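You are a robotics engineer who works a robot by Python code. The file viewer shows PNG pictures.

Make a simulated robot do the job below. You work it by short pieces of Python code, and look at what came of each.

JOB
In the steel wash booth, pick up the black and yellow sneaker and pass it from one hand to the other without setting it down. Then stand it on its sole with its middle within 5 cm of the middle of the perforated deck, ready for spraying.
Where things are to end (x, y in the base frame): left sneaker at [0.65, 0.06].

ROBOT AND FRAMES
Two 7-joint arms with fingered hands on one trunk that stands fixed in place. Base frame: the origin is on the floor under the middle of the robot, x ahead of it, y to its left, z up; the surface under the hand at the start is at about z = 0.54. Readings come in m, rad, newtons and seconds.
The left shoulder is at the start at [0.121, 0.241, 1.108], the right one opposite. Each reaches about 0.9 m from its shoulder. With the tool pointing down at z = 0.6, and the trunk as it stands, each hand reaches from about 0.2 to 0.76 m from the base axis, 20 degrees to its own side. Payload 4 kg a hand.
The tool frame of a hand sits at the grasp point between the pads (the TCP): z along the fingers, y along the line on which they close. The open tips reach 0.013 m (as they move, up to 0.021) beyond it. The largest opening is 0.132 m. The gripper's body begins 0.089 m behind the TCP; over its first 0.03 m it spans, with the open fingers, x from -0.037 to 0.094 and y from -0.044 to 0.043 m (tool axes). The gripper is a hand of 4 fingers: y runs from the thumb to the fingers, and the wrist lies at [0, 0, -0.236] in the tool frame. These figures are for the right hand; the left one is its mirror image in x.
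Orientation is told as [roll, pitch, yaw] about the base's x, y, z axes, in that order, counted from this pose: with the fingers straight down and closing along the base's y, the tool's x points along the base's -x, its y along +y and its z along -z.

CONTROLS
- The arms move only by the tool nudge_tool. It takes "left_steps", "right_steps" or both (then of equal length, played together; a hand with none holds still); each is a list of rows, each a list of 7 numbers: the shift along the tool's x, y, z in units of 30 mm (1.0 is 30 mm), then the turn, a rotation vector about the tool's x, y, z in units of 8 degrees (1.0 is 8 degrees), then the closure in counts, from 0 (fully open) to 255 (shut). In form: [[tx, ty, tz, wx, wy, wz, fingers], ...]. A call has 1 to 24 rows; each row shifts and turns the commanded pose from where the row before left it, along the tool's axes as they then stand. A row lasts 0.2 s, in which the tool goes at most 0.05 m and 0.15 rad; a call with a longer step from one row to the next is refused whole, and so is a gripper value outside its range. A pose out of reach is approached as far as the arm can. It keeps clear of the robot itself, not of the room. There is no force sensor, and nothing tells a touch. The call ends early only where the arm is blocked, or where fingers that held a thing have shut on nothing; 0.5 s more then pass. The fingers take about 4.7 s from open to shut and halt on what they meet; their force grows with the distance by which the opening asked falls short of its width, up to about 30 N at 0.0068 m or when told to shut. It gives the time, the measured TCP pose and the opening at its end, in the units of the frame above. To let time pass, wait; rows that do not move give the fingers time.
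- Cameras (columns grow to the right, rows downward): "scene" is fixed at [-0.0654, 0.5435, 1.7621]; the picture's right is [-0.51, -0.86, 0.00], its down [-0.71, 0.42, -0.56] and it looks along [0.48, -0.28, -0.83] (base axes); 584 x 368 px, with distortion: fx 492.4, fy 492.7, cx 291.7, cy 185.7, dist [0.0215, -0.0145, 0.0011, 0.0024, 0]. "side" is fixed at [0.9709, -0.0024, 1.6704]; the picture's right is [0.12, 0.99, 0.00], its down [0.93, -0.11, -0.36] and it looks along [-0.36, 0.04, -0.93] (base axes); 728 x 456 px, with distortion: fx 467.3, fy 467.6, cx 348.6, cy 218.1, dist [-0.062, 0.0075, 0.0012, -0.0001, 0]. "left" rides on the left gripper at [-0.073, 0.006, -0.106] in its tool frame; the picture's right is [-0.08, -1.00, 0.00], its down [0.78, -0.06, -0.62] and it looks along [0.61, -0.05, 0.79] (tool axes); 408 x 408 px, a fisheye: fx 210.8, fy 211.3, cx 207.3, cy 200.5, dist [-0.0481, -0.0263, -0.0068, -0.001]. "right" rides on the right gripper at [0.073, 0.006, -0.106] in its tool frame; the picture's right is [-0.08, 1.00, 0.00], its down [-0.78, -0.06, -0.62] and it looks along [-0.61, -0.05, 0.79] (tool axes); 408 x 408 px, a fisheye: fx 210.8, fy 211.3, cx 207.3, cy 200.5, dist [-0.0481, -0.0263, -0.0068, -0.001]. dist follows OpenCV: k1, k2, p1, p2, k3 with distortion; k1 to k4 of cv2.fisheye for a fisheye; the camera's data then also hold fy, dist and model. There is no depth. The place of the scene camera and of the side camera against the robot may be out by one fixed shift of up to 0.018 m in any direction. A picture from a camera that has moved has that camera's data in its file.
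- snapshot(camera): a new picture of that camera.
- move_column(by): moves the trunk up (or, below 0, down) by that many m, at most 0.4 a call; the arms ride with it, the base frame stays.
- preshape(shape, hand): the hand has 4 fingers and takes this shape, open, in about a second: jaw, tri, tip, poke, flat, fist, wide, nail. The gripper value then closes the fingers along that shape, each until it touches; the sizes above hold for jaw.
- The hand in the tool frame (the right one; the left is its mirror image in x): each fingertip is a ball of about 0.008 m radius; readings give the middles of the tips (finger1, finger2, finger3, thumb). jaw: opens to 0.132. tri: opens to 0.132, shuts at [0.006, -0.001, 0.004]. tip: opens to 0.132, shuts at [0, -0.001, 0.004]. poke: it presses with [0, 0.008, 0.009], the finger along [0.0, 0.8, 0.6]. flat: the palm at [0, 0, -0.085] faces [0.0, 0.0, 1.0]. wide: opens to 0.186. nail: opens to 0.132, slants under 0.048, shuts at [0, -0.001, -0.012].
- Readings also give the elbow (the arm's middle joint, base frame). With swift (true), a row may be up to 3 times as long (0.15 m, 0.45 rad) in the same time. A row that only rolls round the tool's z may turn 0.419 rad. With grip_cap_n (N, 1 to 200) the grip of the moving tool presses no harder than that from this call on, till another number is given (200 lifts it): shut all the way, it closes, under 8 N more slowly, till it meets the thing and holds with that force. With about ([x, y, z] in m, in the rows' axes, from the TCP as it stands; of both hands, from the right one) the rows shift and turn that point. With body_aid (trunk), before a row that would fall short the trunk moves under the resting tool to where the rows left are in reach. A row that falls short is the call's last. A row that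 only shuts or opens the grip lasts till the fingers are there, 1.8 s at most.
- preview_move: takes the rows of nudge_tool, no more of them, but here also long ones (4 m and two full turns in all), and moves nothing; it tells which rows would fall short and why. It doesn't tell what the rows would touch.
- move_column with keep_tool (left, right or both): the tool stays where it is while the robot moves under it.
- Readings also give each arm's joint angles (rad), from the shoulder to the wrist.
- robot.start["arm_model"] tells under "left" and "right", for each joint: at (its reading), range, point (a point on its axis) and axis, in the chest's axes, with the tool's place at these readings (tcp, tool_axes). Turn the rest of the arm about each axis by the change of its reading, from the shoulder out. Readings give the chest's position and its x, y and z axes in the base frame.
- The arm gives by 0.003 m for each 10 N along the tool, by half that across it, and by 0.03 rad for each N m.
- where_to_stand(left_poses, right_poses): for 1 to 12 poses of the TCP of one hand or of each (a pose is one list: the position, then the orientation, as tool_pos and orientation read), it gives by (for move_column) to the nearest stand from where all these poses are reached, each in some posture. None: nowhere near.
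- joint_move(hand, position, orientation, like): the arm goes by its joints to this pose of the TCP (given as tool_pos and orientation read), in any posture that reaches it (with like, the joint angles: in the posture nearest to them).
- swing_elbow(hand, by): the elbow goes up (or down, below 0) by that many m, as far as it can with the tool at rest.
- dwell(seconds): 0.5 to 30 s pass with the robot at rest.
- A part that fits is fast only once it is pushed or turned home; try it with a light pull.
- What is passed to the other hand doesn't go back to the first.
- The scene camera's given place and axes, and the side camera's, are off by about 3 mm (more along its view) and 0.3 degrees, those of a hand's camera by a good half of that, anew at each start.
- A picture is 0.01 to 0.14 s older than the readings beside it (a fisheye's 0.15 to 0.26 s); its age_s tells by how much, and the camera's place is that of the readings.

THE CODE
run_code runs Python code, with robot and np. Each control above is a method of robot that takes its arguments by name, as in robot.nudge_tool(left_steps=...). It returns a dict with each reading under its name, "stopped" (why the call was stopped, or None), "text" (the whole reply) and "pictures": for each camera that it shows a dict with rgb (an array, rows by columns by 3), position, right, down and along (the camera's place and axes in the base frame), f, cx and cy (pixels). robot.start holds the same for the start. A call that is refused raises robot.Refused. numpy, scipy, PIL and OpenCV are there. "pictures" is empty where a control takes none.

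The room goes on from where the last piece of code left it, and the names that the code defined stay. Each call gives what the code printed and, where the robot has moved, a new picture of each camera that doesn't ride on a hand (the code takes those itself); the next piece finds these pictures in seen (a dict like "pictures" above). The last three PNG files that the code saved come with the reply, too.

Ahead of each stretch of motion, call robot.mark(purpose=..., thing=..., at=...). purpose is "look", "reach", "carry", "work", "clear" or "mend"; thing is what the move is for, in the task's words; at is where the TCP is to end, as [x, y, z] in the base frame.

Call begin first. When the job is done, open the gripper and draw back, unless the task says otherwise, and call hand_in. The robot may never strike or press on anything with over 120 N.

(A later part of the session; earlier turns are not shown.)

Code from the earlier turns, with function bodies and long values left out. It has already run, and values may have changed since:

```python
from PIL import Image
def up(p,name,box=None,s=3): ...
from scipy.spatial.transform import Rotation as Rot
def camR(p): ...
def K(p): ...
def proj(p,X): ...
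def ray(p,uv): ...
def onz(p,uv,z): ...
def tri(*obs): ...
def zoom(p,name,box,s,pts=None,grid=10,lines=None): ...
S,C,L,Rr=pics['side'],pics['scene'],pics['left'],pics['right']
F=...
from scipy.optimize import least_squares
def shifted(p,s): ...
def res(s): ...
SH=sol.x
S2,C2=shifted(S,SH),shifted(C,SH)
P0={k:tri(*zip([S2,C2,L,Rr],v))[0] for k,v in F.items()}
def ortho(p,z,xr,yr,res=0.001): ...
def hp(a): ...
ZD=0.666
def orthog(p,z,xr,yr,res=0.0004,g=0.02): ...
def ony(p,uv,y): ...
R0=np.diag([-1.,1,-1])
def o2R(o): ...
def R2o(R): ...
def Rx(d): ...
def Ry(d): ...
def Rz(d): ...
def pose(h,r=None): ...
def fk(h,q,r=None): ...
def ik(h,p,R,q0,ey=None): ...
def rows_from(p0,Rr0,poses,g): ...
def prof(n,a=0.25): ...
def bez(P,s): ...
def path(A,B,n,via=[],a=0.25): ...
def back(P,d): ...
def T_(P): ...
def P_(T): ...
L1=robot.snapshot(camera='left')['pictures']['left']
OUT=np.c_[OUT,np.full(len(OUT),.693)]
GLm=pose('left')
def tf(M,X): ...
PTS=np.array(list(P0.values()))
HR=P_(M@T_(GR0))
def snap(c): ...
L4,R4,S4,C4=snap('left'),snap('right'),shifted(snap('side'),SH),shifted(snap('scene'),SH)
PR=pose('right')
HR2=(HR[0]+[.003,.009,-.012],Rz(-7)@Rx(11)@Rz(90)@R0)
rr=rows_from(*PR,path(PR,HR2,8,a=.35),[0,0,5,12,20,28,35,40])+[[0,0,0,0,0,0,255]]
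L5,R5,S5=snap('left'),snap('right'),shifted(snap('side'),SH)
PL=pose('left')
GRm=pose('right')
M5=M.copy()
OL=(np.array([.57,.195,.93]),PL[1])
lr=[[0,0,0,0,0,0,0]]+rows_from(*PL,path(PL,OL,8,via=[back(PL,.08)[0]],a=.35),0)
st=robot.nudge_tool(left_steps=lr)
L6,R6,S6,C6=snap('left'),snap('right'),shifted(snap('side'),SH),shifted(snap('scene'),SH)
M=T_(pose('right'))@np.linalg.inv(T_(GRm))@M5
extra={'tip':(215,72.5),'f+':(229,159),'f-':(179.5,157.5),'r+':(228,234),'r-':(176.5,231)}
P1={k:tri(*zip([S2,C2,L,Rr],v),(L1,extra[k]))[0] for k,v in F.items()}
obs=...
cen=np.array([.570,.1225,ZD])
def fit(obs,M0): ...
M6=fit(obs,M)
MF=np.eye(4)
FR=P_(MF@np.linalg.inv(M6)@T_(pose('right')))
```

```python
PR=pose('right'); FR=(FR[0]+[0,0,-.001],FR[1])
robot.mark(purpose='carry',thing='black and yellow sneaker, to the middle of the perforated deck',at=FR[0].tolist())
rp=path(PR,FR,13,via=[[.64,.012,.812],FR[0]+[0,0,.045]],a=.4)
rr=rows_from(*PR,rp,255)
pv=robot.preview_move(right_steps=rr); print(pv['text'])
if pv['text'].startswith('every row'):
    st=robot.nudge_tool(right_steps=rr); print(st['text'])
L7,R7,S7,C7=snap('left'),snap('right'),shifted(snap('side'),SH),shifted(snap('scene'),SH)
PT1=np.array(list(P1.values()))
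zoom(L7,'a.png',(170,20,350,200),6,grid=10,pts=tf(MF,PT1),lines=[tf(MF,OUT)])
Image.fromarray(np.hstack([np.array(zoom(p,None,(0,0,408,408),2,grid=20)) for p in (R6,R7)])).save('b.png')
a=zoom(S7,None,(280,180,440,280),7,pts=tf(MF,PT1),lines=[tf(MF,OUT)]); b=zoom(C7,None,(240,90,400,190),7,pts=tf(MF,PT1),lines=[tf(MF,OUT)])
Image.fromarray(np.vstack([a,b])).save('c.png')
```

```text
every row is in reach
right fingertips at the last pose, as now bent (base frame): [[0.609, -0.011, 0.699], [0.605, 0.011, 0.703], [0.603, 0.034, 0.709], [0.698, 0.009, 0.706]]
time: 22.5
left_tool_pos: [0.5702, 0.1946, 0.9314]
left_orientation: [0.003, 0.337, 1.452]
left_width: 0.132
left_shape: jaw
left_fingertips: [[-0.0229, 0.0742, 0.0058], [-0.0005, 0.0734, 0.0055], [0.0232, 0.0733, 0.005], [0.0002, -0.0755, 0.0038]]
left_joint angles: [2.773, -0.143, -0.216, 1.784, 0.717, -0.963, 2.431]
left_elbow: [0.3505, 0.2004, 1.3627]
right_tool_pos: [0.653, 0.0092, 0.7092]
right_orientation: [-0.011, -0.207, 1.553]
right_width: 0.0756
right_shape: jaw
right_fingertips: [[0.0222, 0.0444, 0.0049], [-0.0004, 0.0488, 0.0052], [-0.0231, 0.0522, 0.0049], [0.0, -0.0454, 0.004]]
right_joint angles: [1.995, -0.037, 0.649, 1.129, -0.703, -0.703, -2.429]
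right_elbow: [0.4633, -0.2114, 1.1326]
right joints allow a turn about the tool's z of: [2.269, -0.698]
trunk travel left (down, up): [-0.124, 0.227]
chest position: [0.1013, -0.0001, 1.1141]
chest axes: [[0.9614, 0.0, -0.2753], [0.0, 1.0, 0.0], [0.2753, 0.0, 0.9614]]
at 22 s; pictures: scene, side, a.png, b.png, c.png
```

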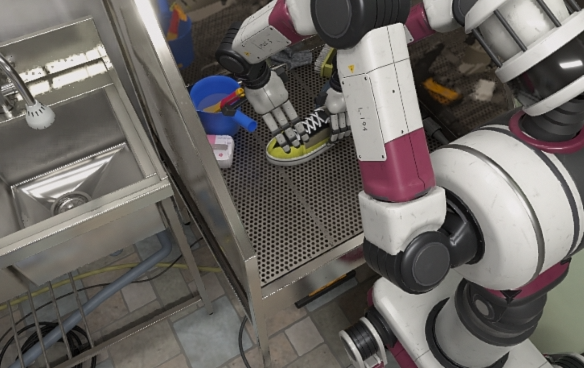

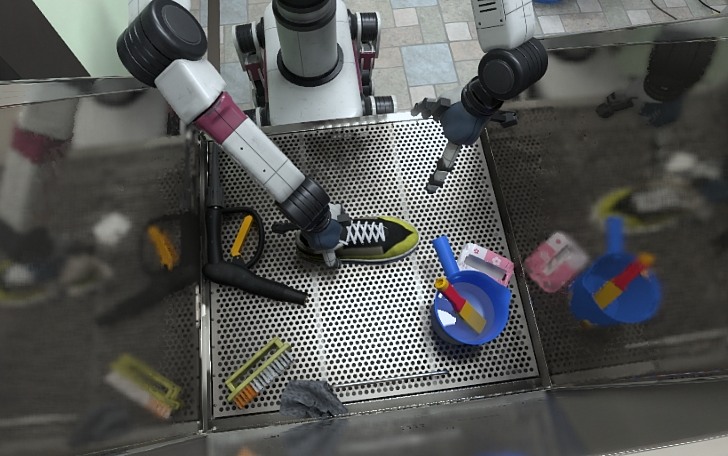

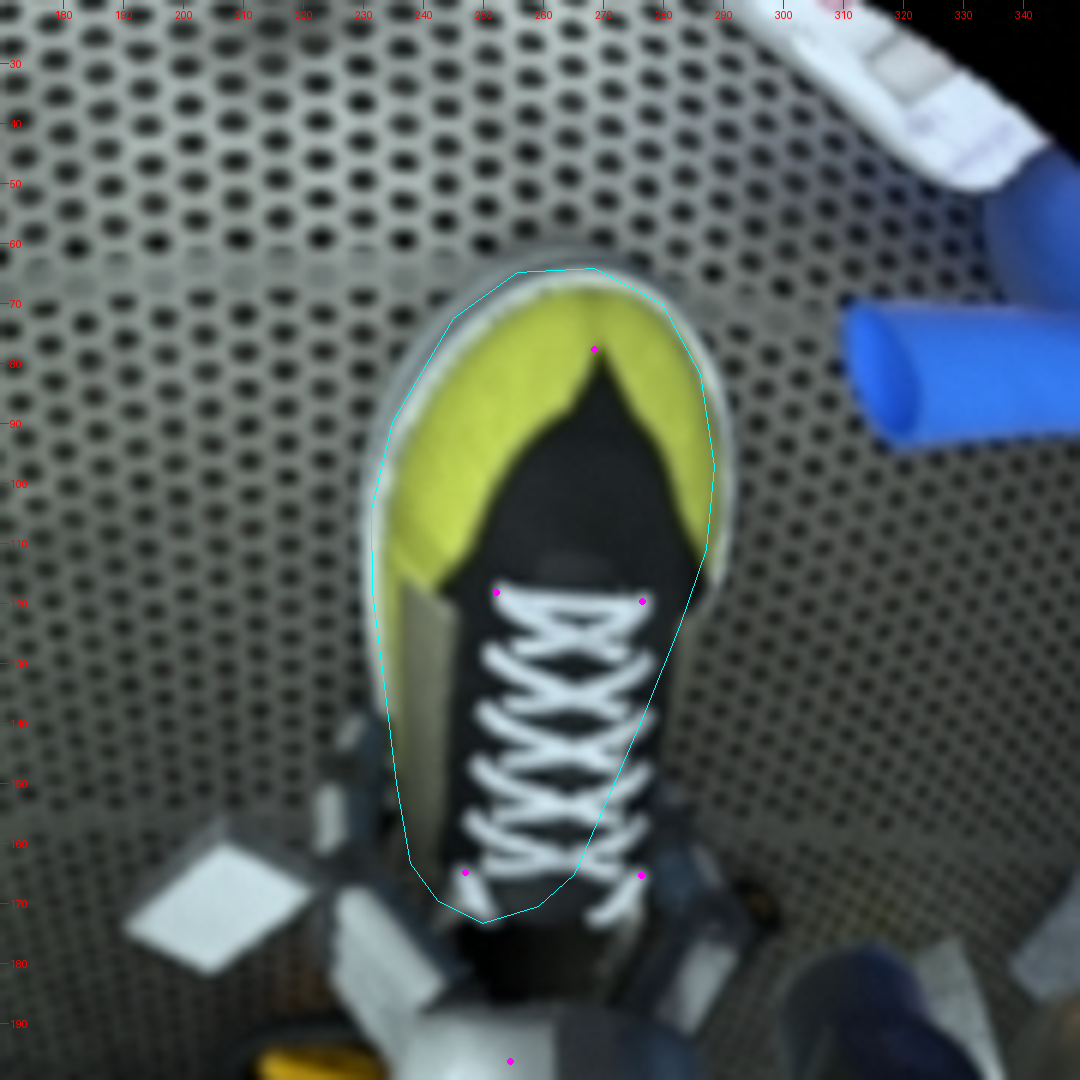

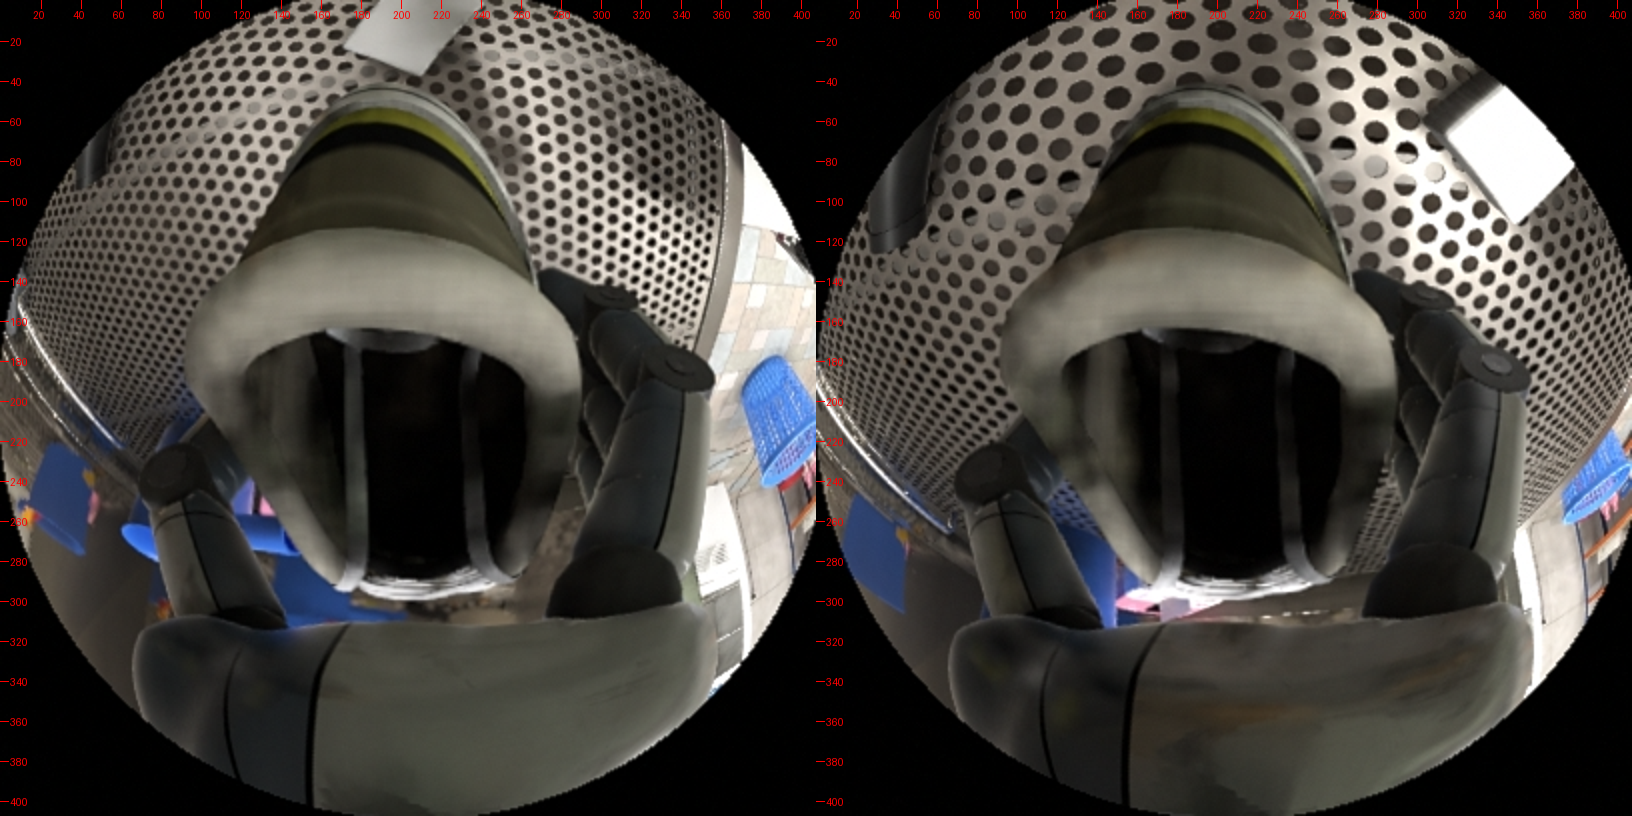

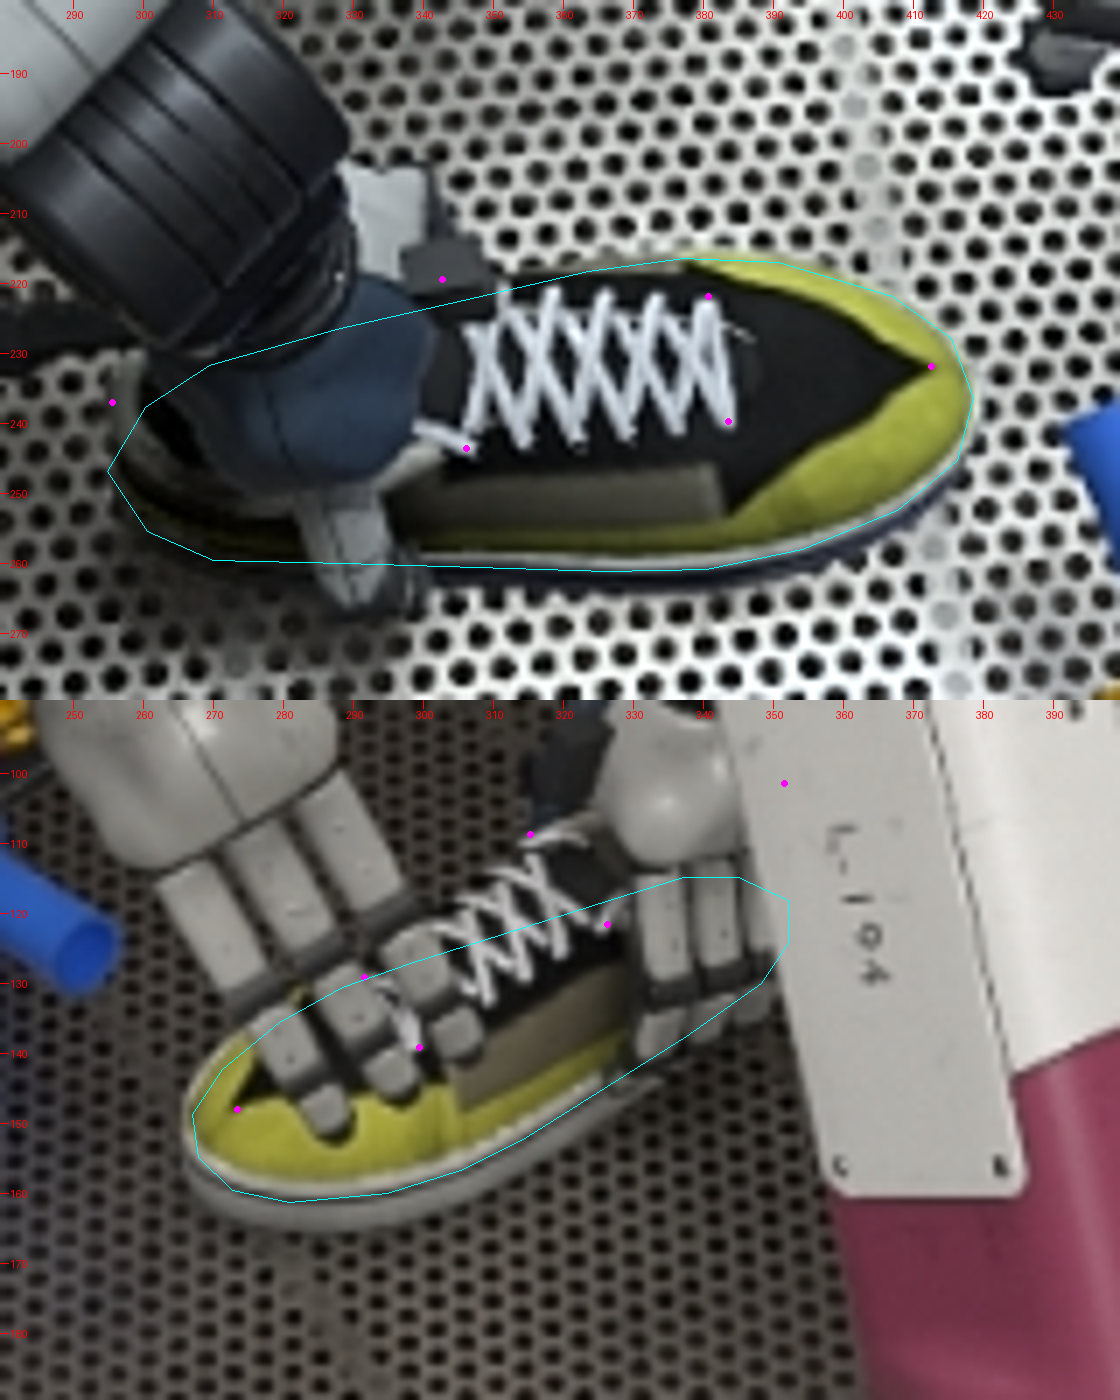

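```python
zoom(S7,'a.png',(0,0,260,170),4.5,grid=20); zoom(S4,'b.png',(460,0,728,140),4.5,grid=20); zoom(C7,'c.png',(110,0,290,300),4,grid=20)
X,e=tri((S4,(500,43)),(C7,(250,259))); print('left wall front top corner',X,e)
for y in (.385,.40,.415): print(y,ony(S2,(545,37),y),ony(S2,(727,19),y),ony(C2,(255,257),y),ony(C2,(150,0),y))
print(fk('right',st['right_joint angles'])[2])
```

```text
left wall front top corner [0.3198 0.4044 0.8878] [array([2.7, 0.6]), array([ 3., -0.])]
0.385 [0.463  0.385  1.0654] [0.6928 0.385  1.3418] [0.3581 0.385  0.807 ] [0.6772 0.385  1.2286]
0.4 [0.4431 0.4    1.0423] [0.682  0.4    1.3295] [0.319 0.4   0.893] [0.6089 0.4    1.2761]
0.415 [0.4233 0.415  1.0192] [0.6712 0.415  1.3173] [0.2799 0.415  0.9791] [0.5405 0.415  1.3235]
[[ 0.1205 -0.1703  1.1086]
 [ 0.1205 -0.2413  1.1086]
 [ 0.2223 -0.2374  1.1235]
 [ 0.4628 -0.2103  1.1342]
 [ 0.5402 -0.1601  1.0822]
 [ 0.6494 -0.0391  0.9413]
 [ 0.6503 -0.0277  0.8876]]
at 22 s; pictures: a.png, b.png, c.png
```

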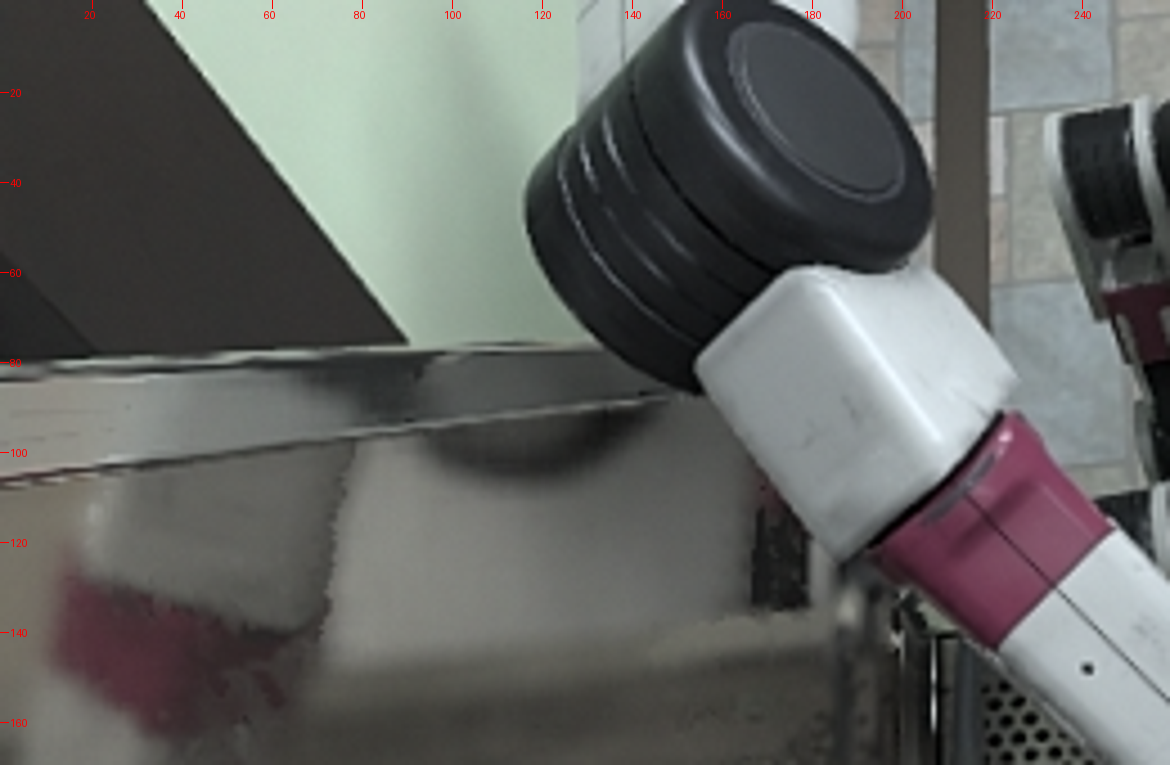

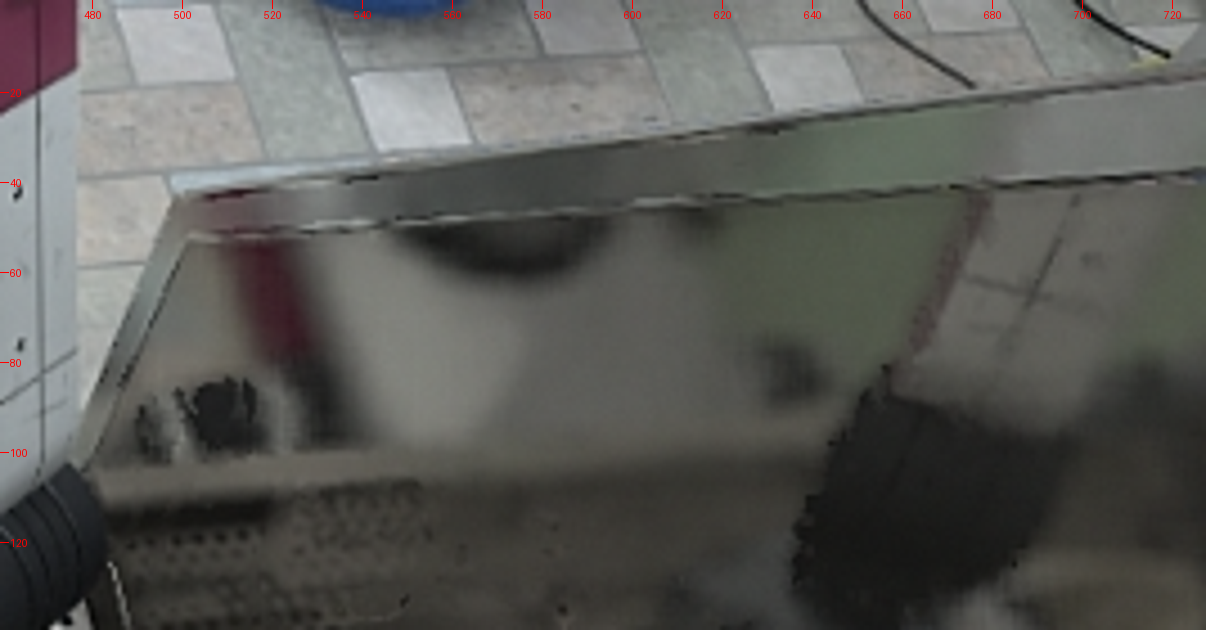

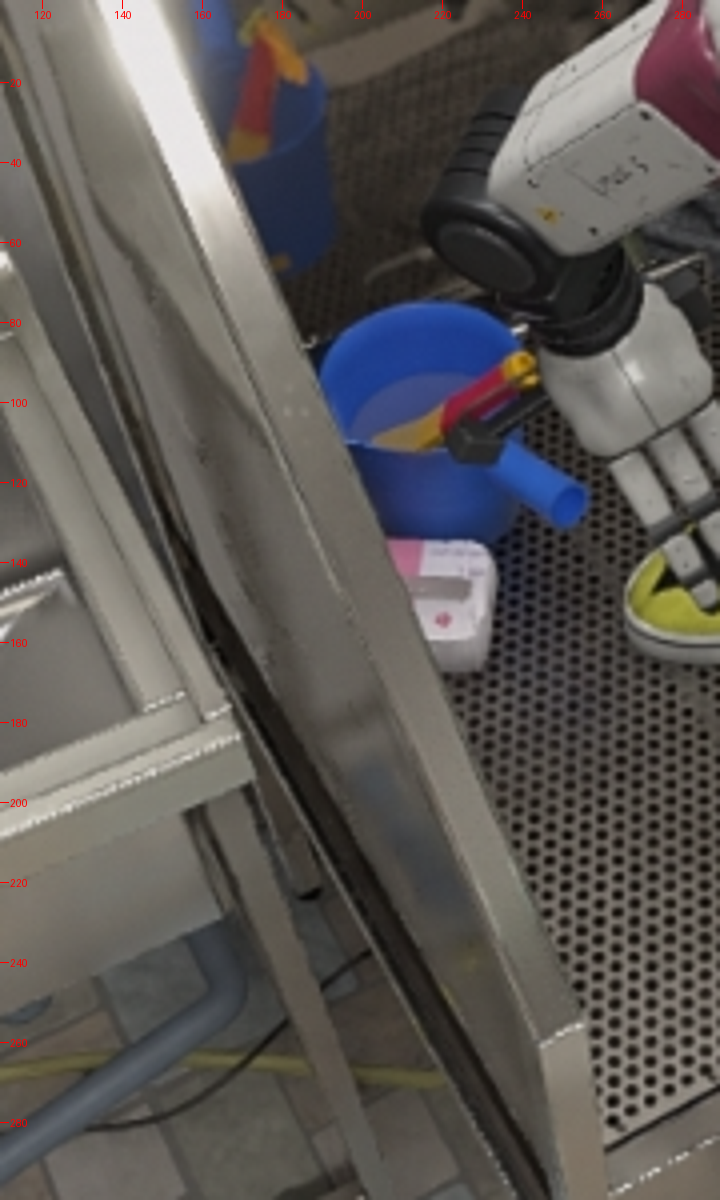

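```python
PR=pose('right'); D=(PR[0]+[0,0,-.002],PR[1]); OR=(np.array([.625,.005,.87]),PR[1])
robot.mark(purpose='clear',thing='black and yellow sneaker',at=OR[0].tolist())
rr=rows_from(*PR,[D],255)+[[0,0,0,0,0,0,30]]+rows_from(*D,path(D,OR,9,via=[D[0]+[0,0,.07],D[0]+[0,0,.12]],a=.35),[20,10]+[0]*7)
st=robot.nudge_tool(right_steps=rr); print(st['text'])
L8,R8,S8,C8=snap('left'),snap('right'),shifted(snap('side'),SH),shifted(snap('scene'),SH)
Image.fromarray(np.hstack([np.array(zoom(p,None,(0,0,408,408),2,grid=20,pts=tf(MF,PT1),lines=[tf(MF,OUT)])) for p in (L8,R8)])).save('a.png')
Image.fromarray(np.hstack([np.array(zoom(p,None,(190,110,550,440),2.3,grid=50)) for p in (S2,S8)])).save('b.png')
Image.fromarray(np.vstack([orthog(p,0.695,(.58,.73),(-.11,.23),0.0004) for p in (S8,L8,R8)])).save('c.png')
```

```text
time: 26.2
left_tool_pos: [0.5701, 0.1946, 0.9315]
left_orientation: [0.004, 0.337, 1.452]
left_width: 0.132
left_shape: jaw
left_fingertips: [[-0.0229, 0.0742, 0.0058], [-0.0005, 0.0734, 0.0055], [0.0232, 0.0733, 0.005], [0.0002, -0.0755, 0.0038]]
left_joint angles: [2.775, -0.143, -0.216, 1.784, 0.717, -0.963, 2.431]
left_elbow: [0.3505, 0.2004, 1.3627]
right_tool_pos: [0.6251, 0.0037, 0.8702]
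right_orientation: [-0.014, -0.211, 1.554]
right_width: 0.1321
right_shape: jaw
right_fingertips: [[0.0228, 0.0743, 0.0053], [0.0001, 0.0749, 0.0046], [-0.0228, 0.0741, 0.0047], [0.0002, -0.0759, 0.0041]]
right_joint angles: [2.372, 0.072, 0.723, 1.436, -0.641, -0.815, -2.34]
right_elbow: [0.4313, -0.2453, 1.2589]
right joints allow a turn about the tool's z of: [2.443, -0.873]
trunk travel left (down, up): [-0.124, 0.227]
chest position: [0.1016, -0.0001, 1.1139]
chest axes: [[0.9611, 0.0, -0.276], [0.0, 1.0, 0.0], [0.276, 0.0, 0.9611]]
at 26 s; pictures: scene, side, a.png, b.png, c.png
```

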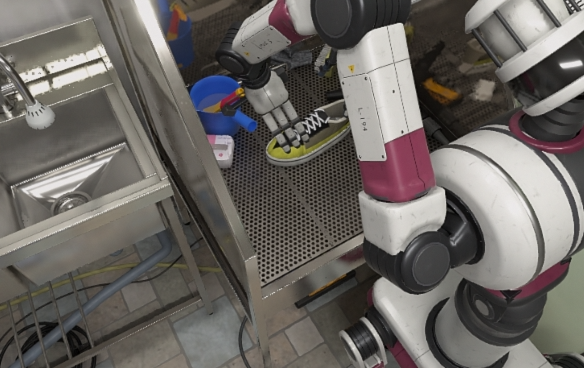

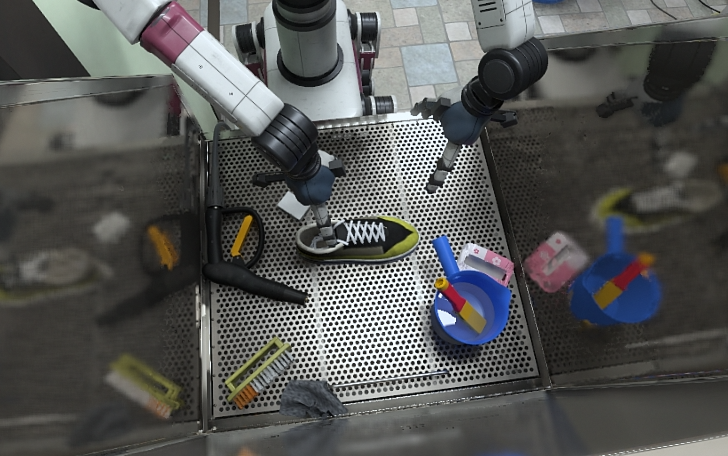

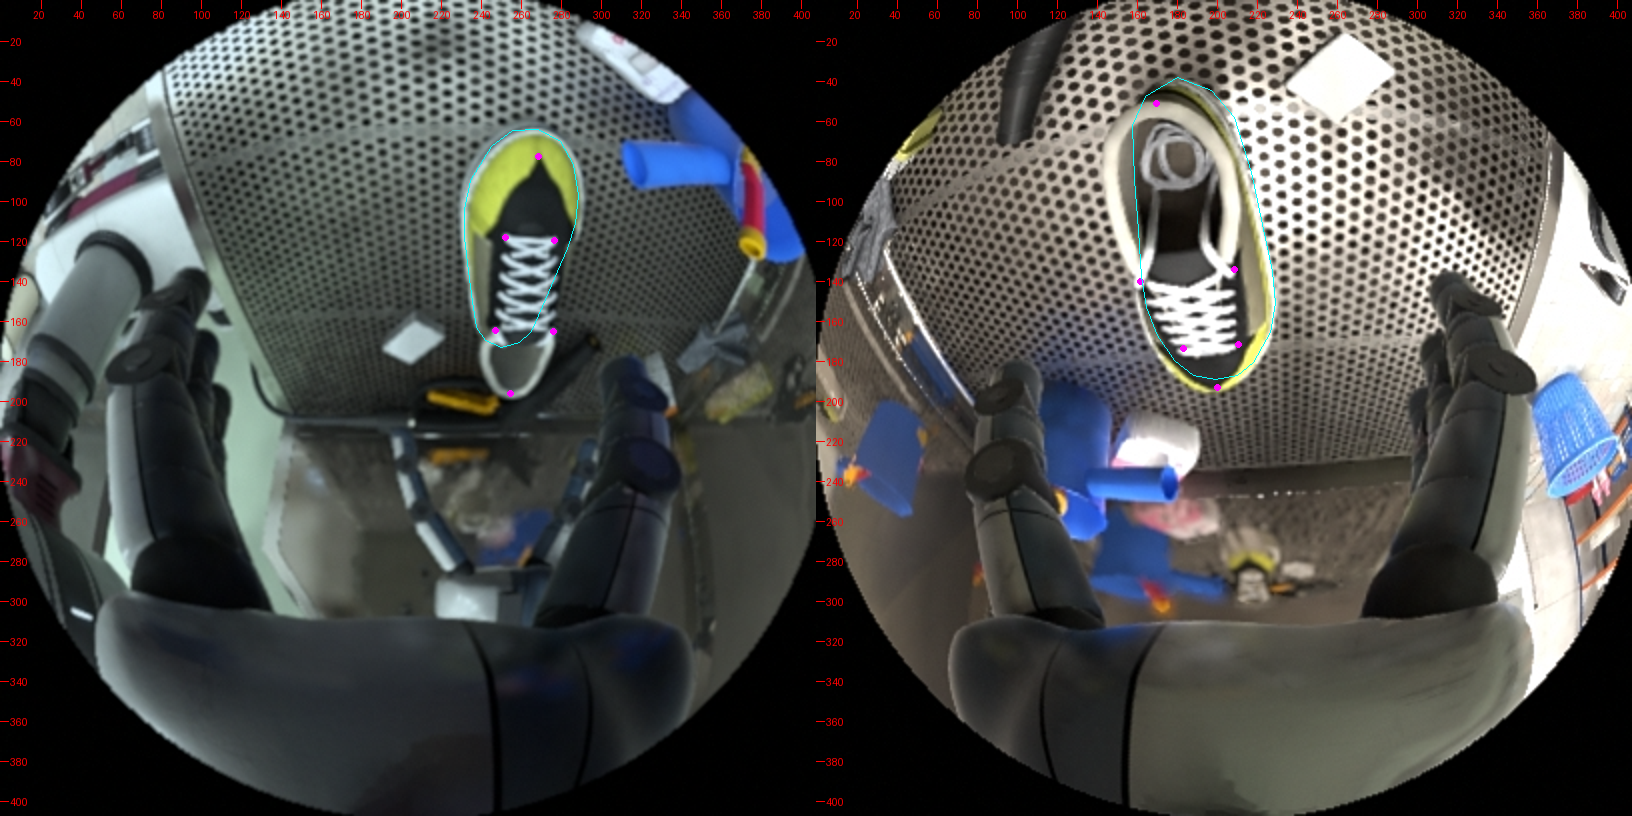

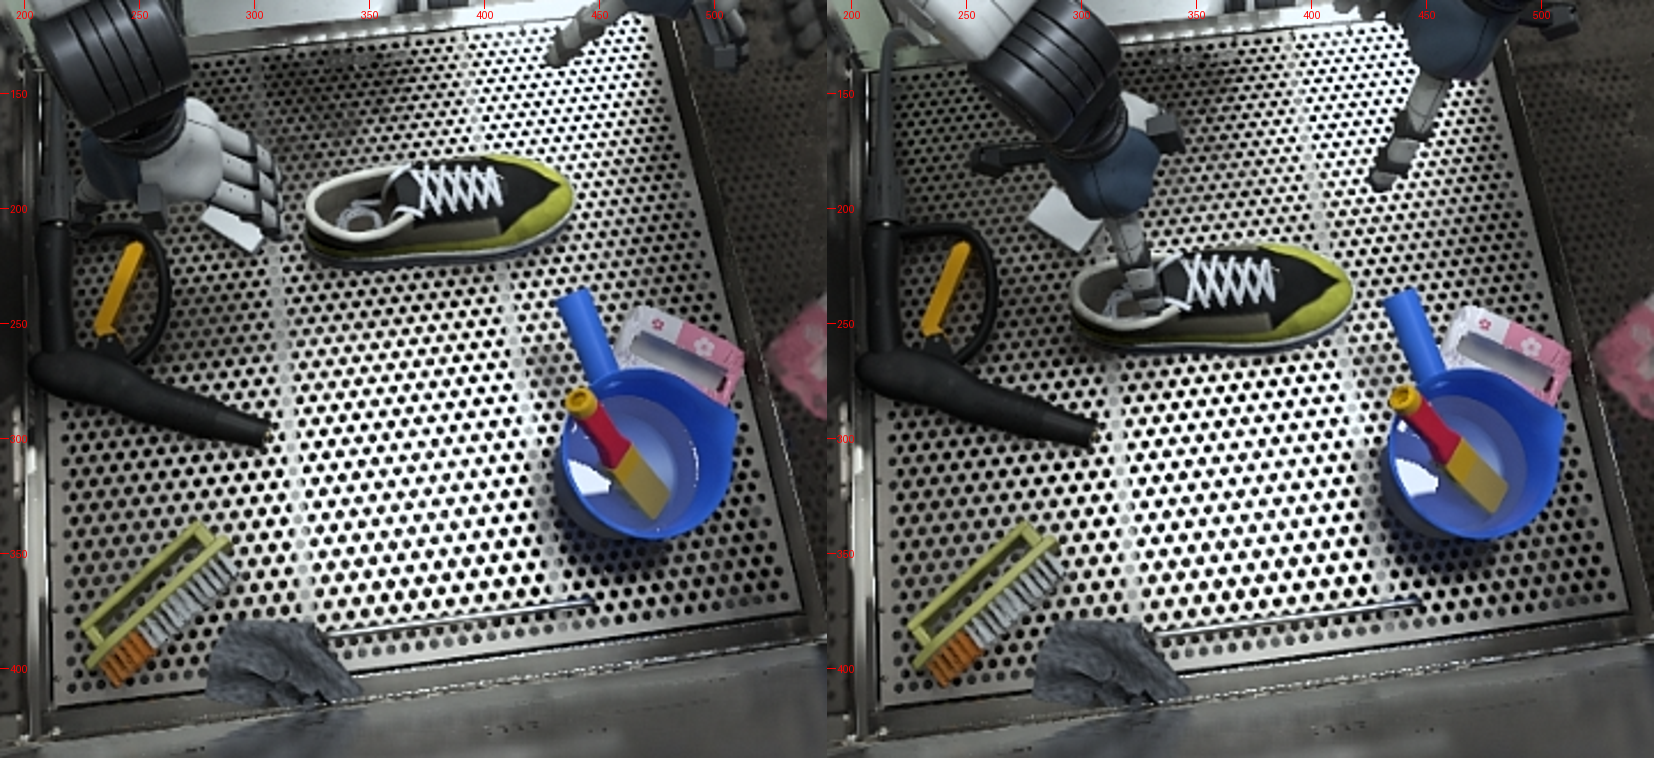

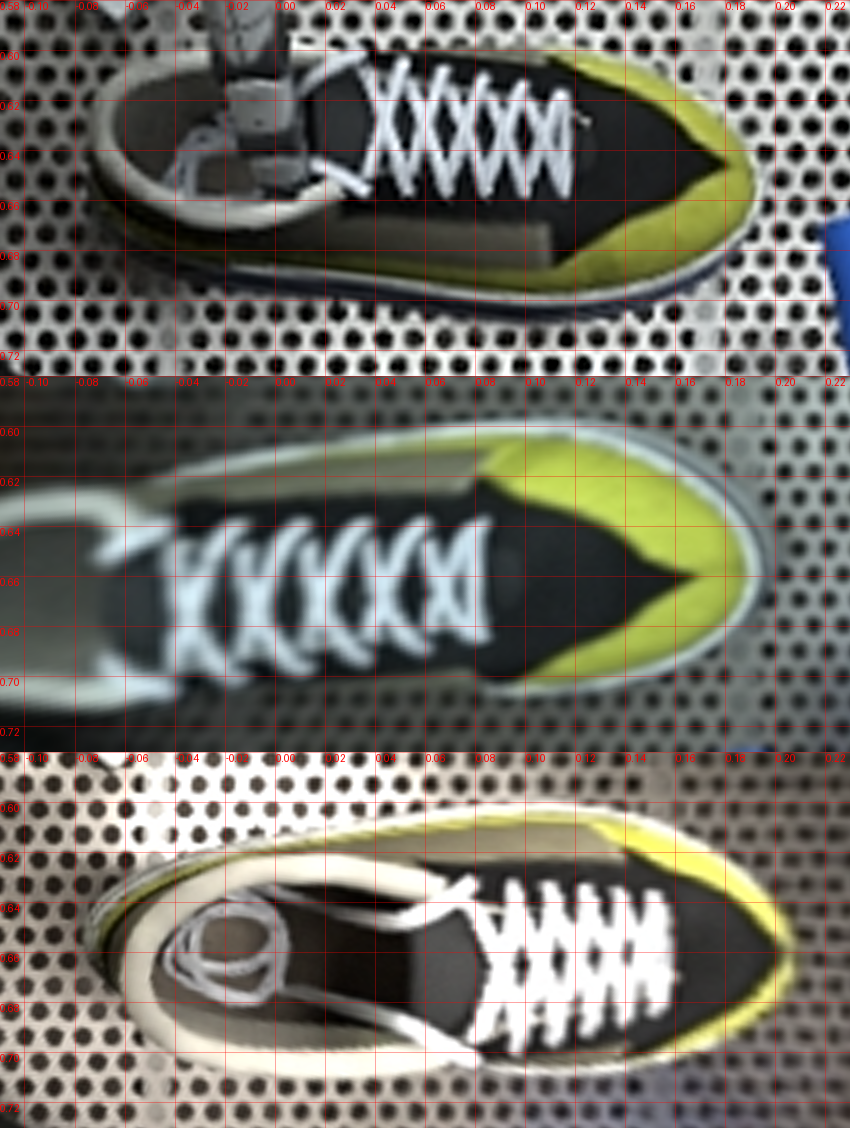

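Request:
hand_in()

```text
Handed in.
```

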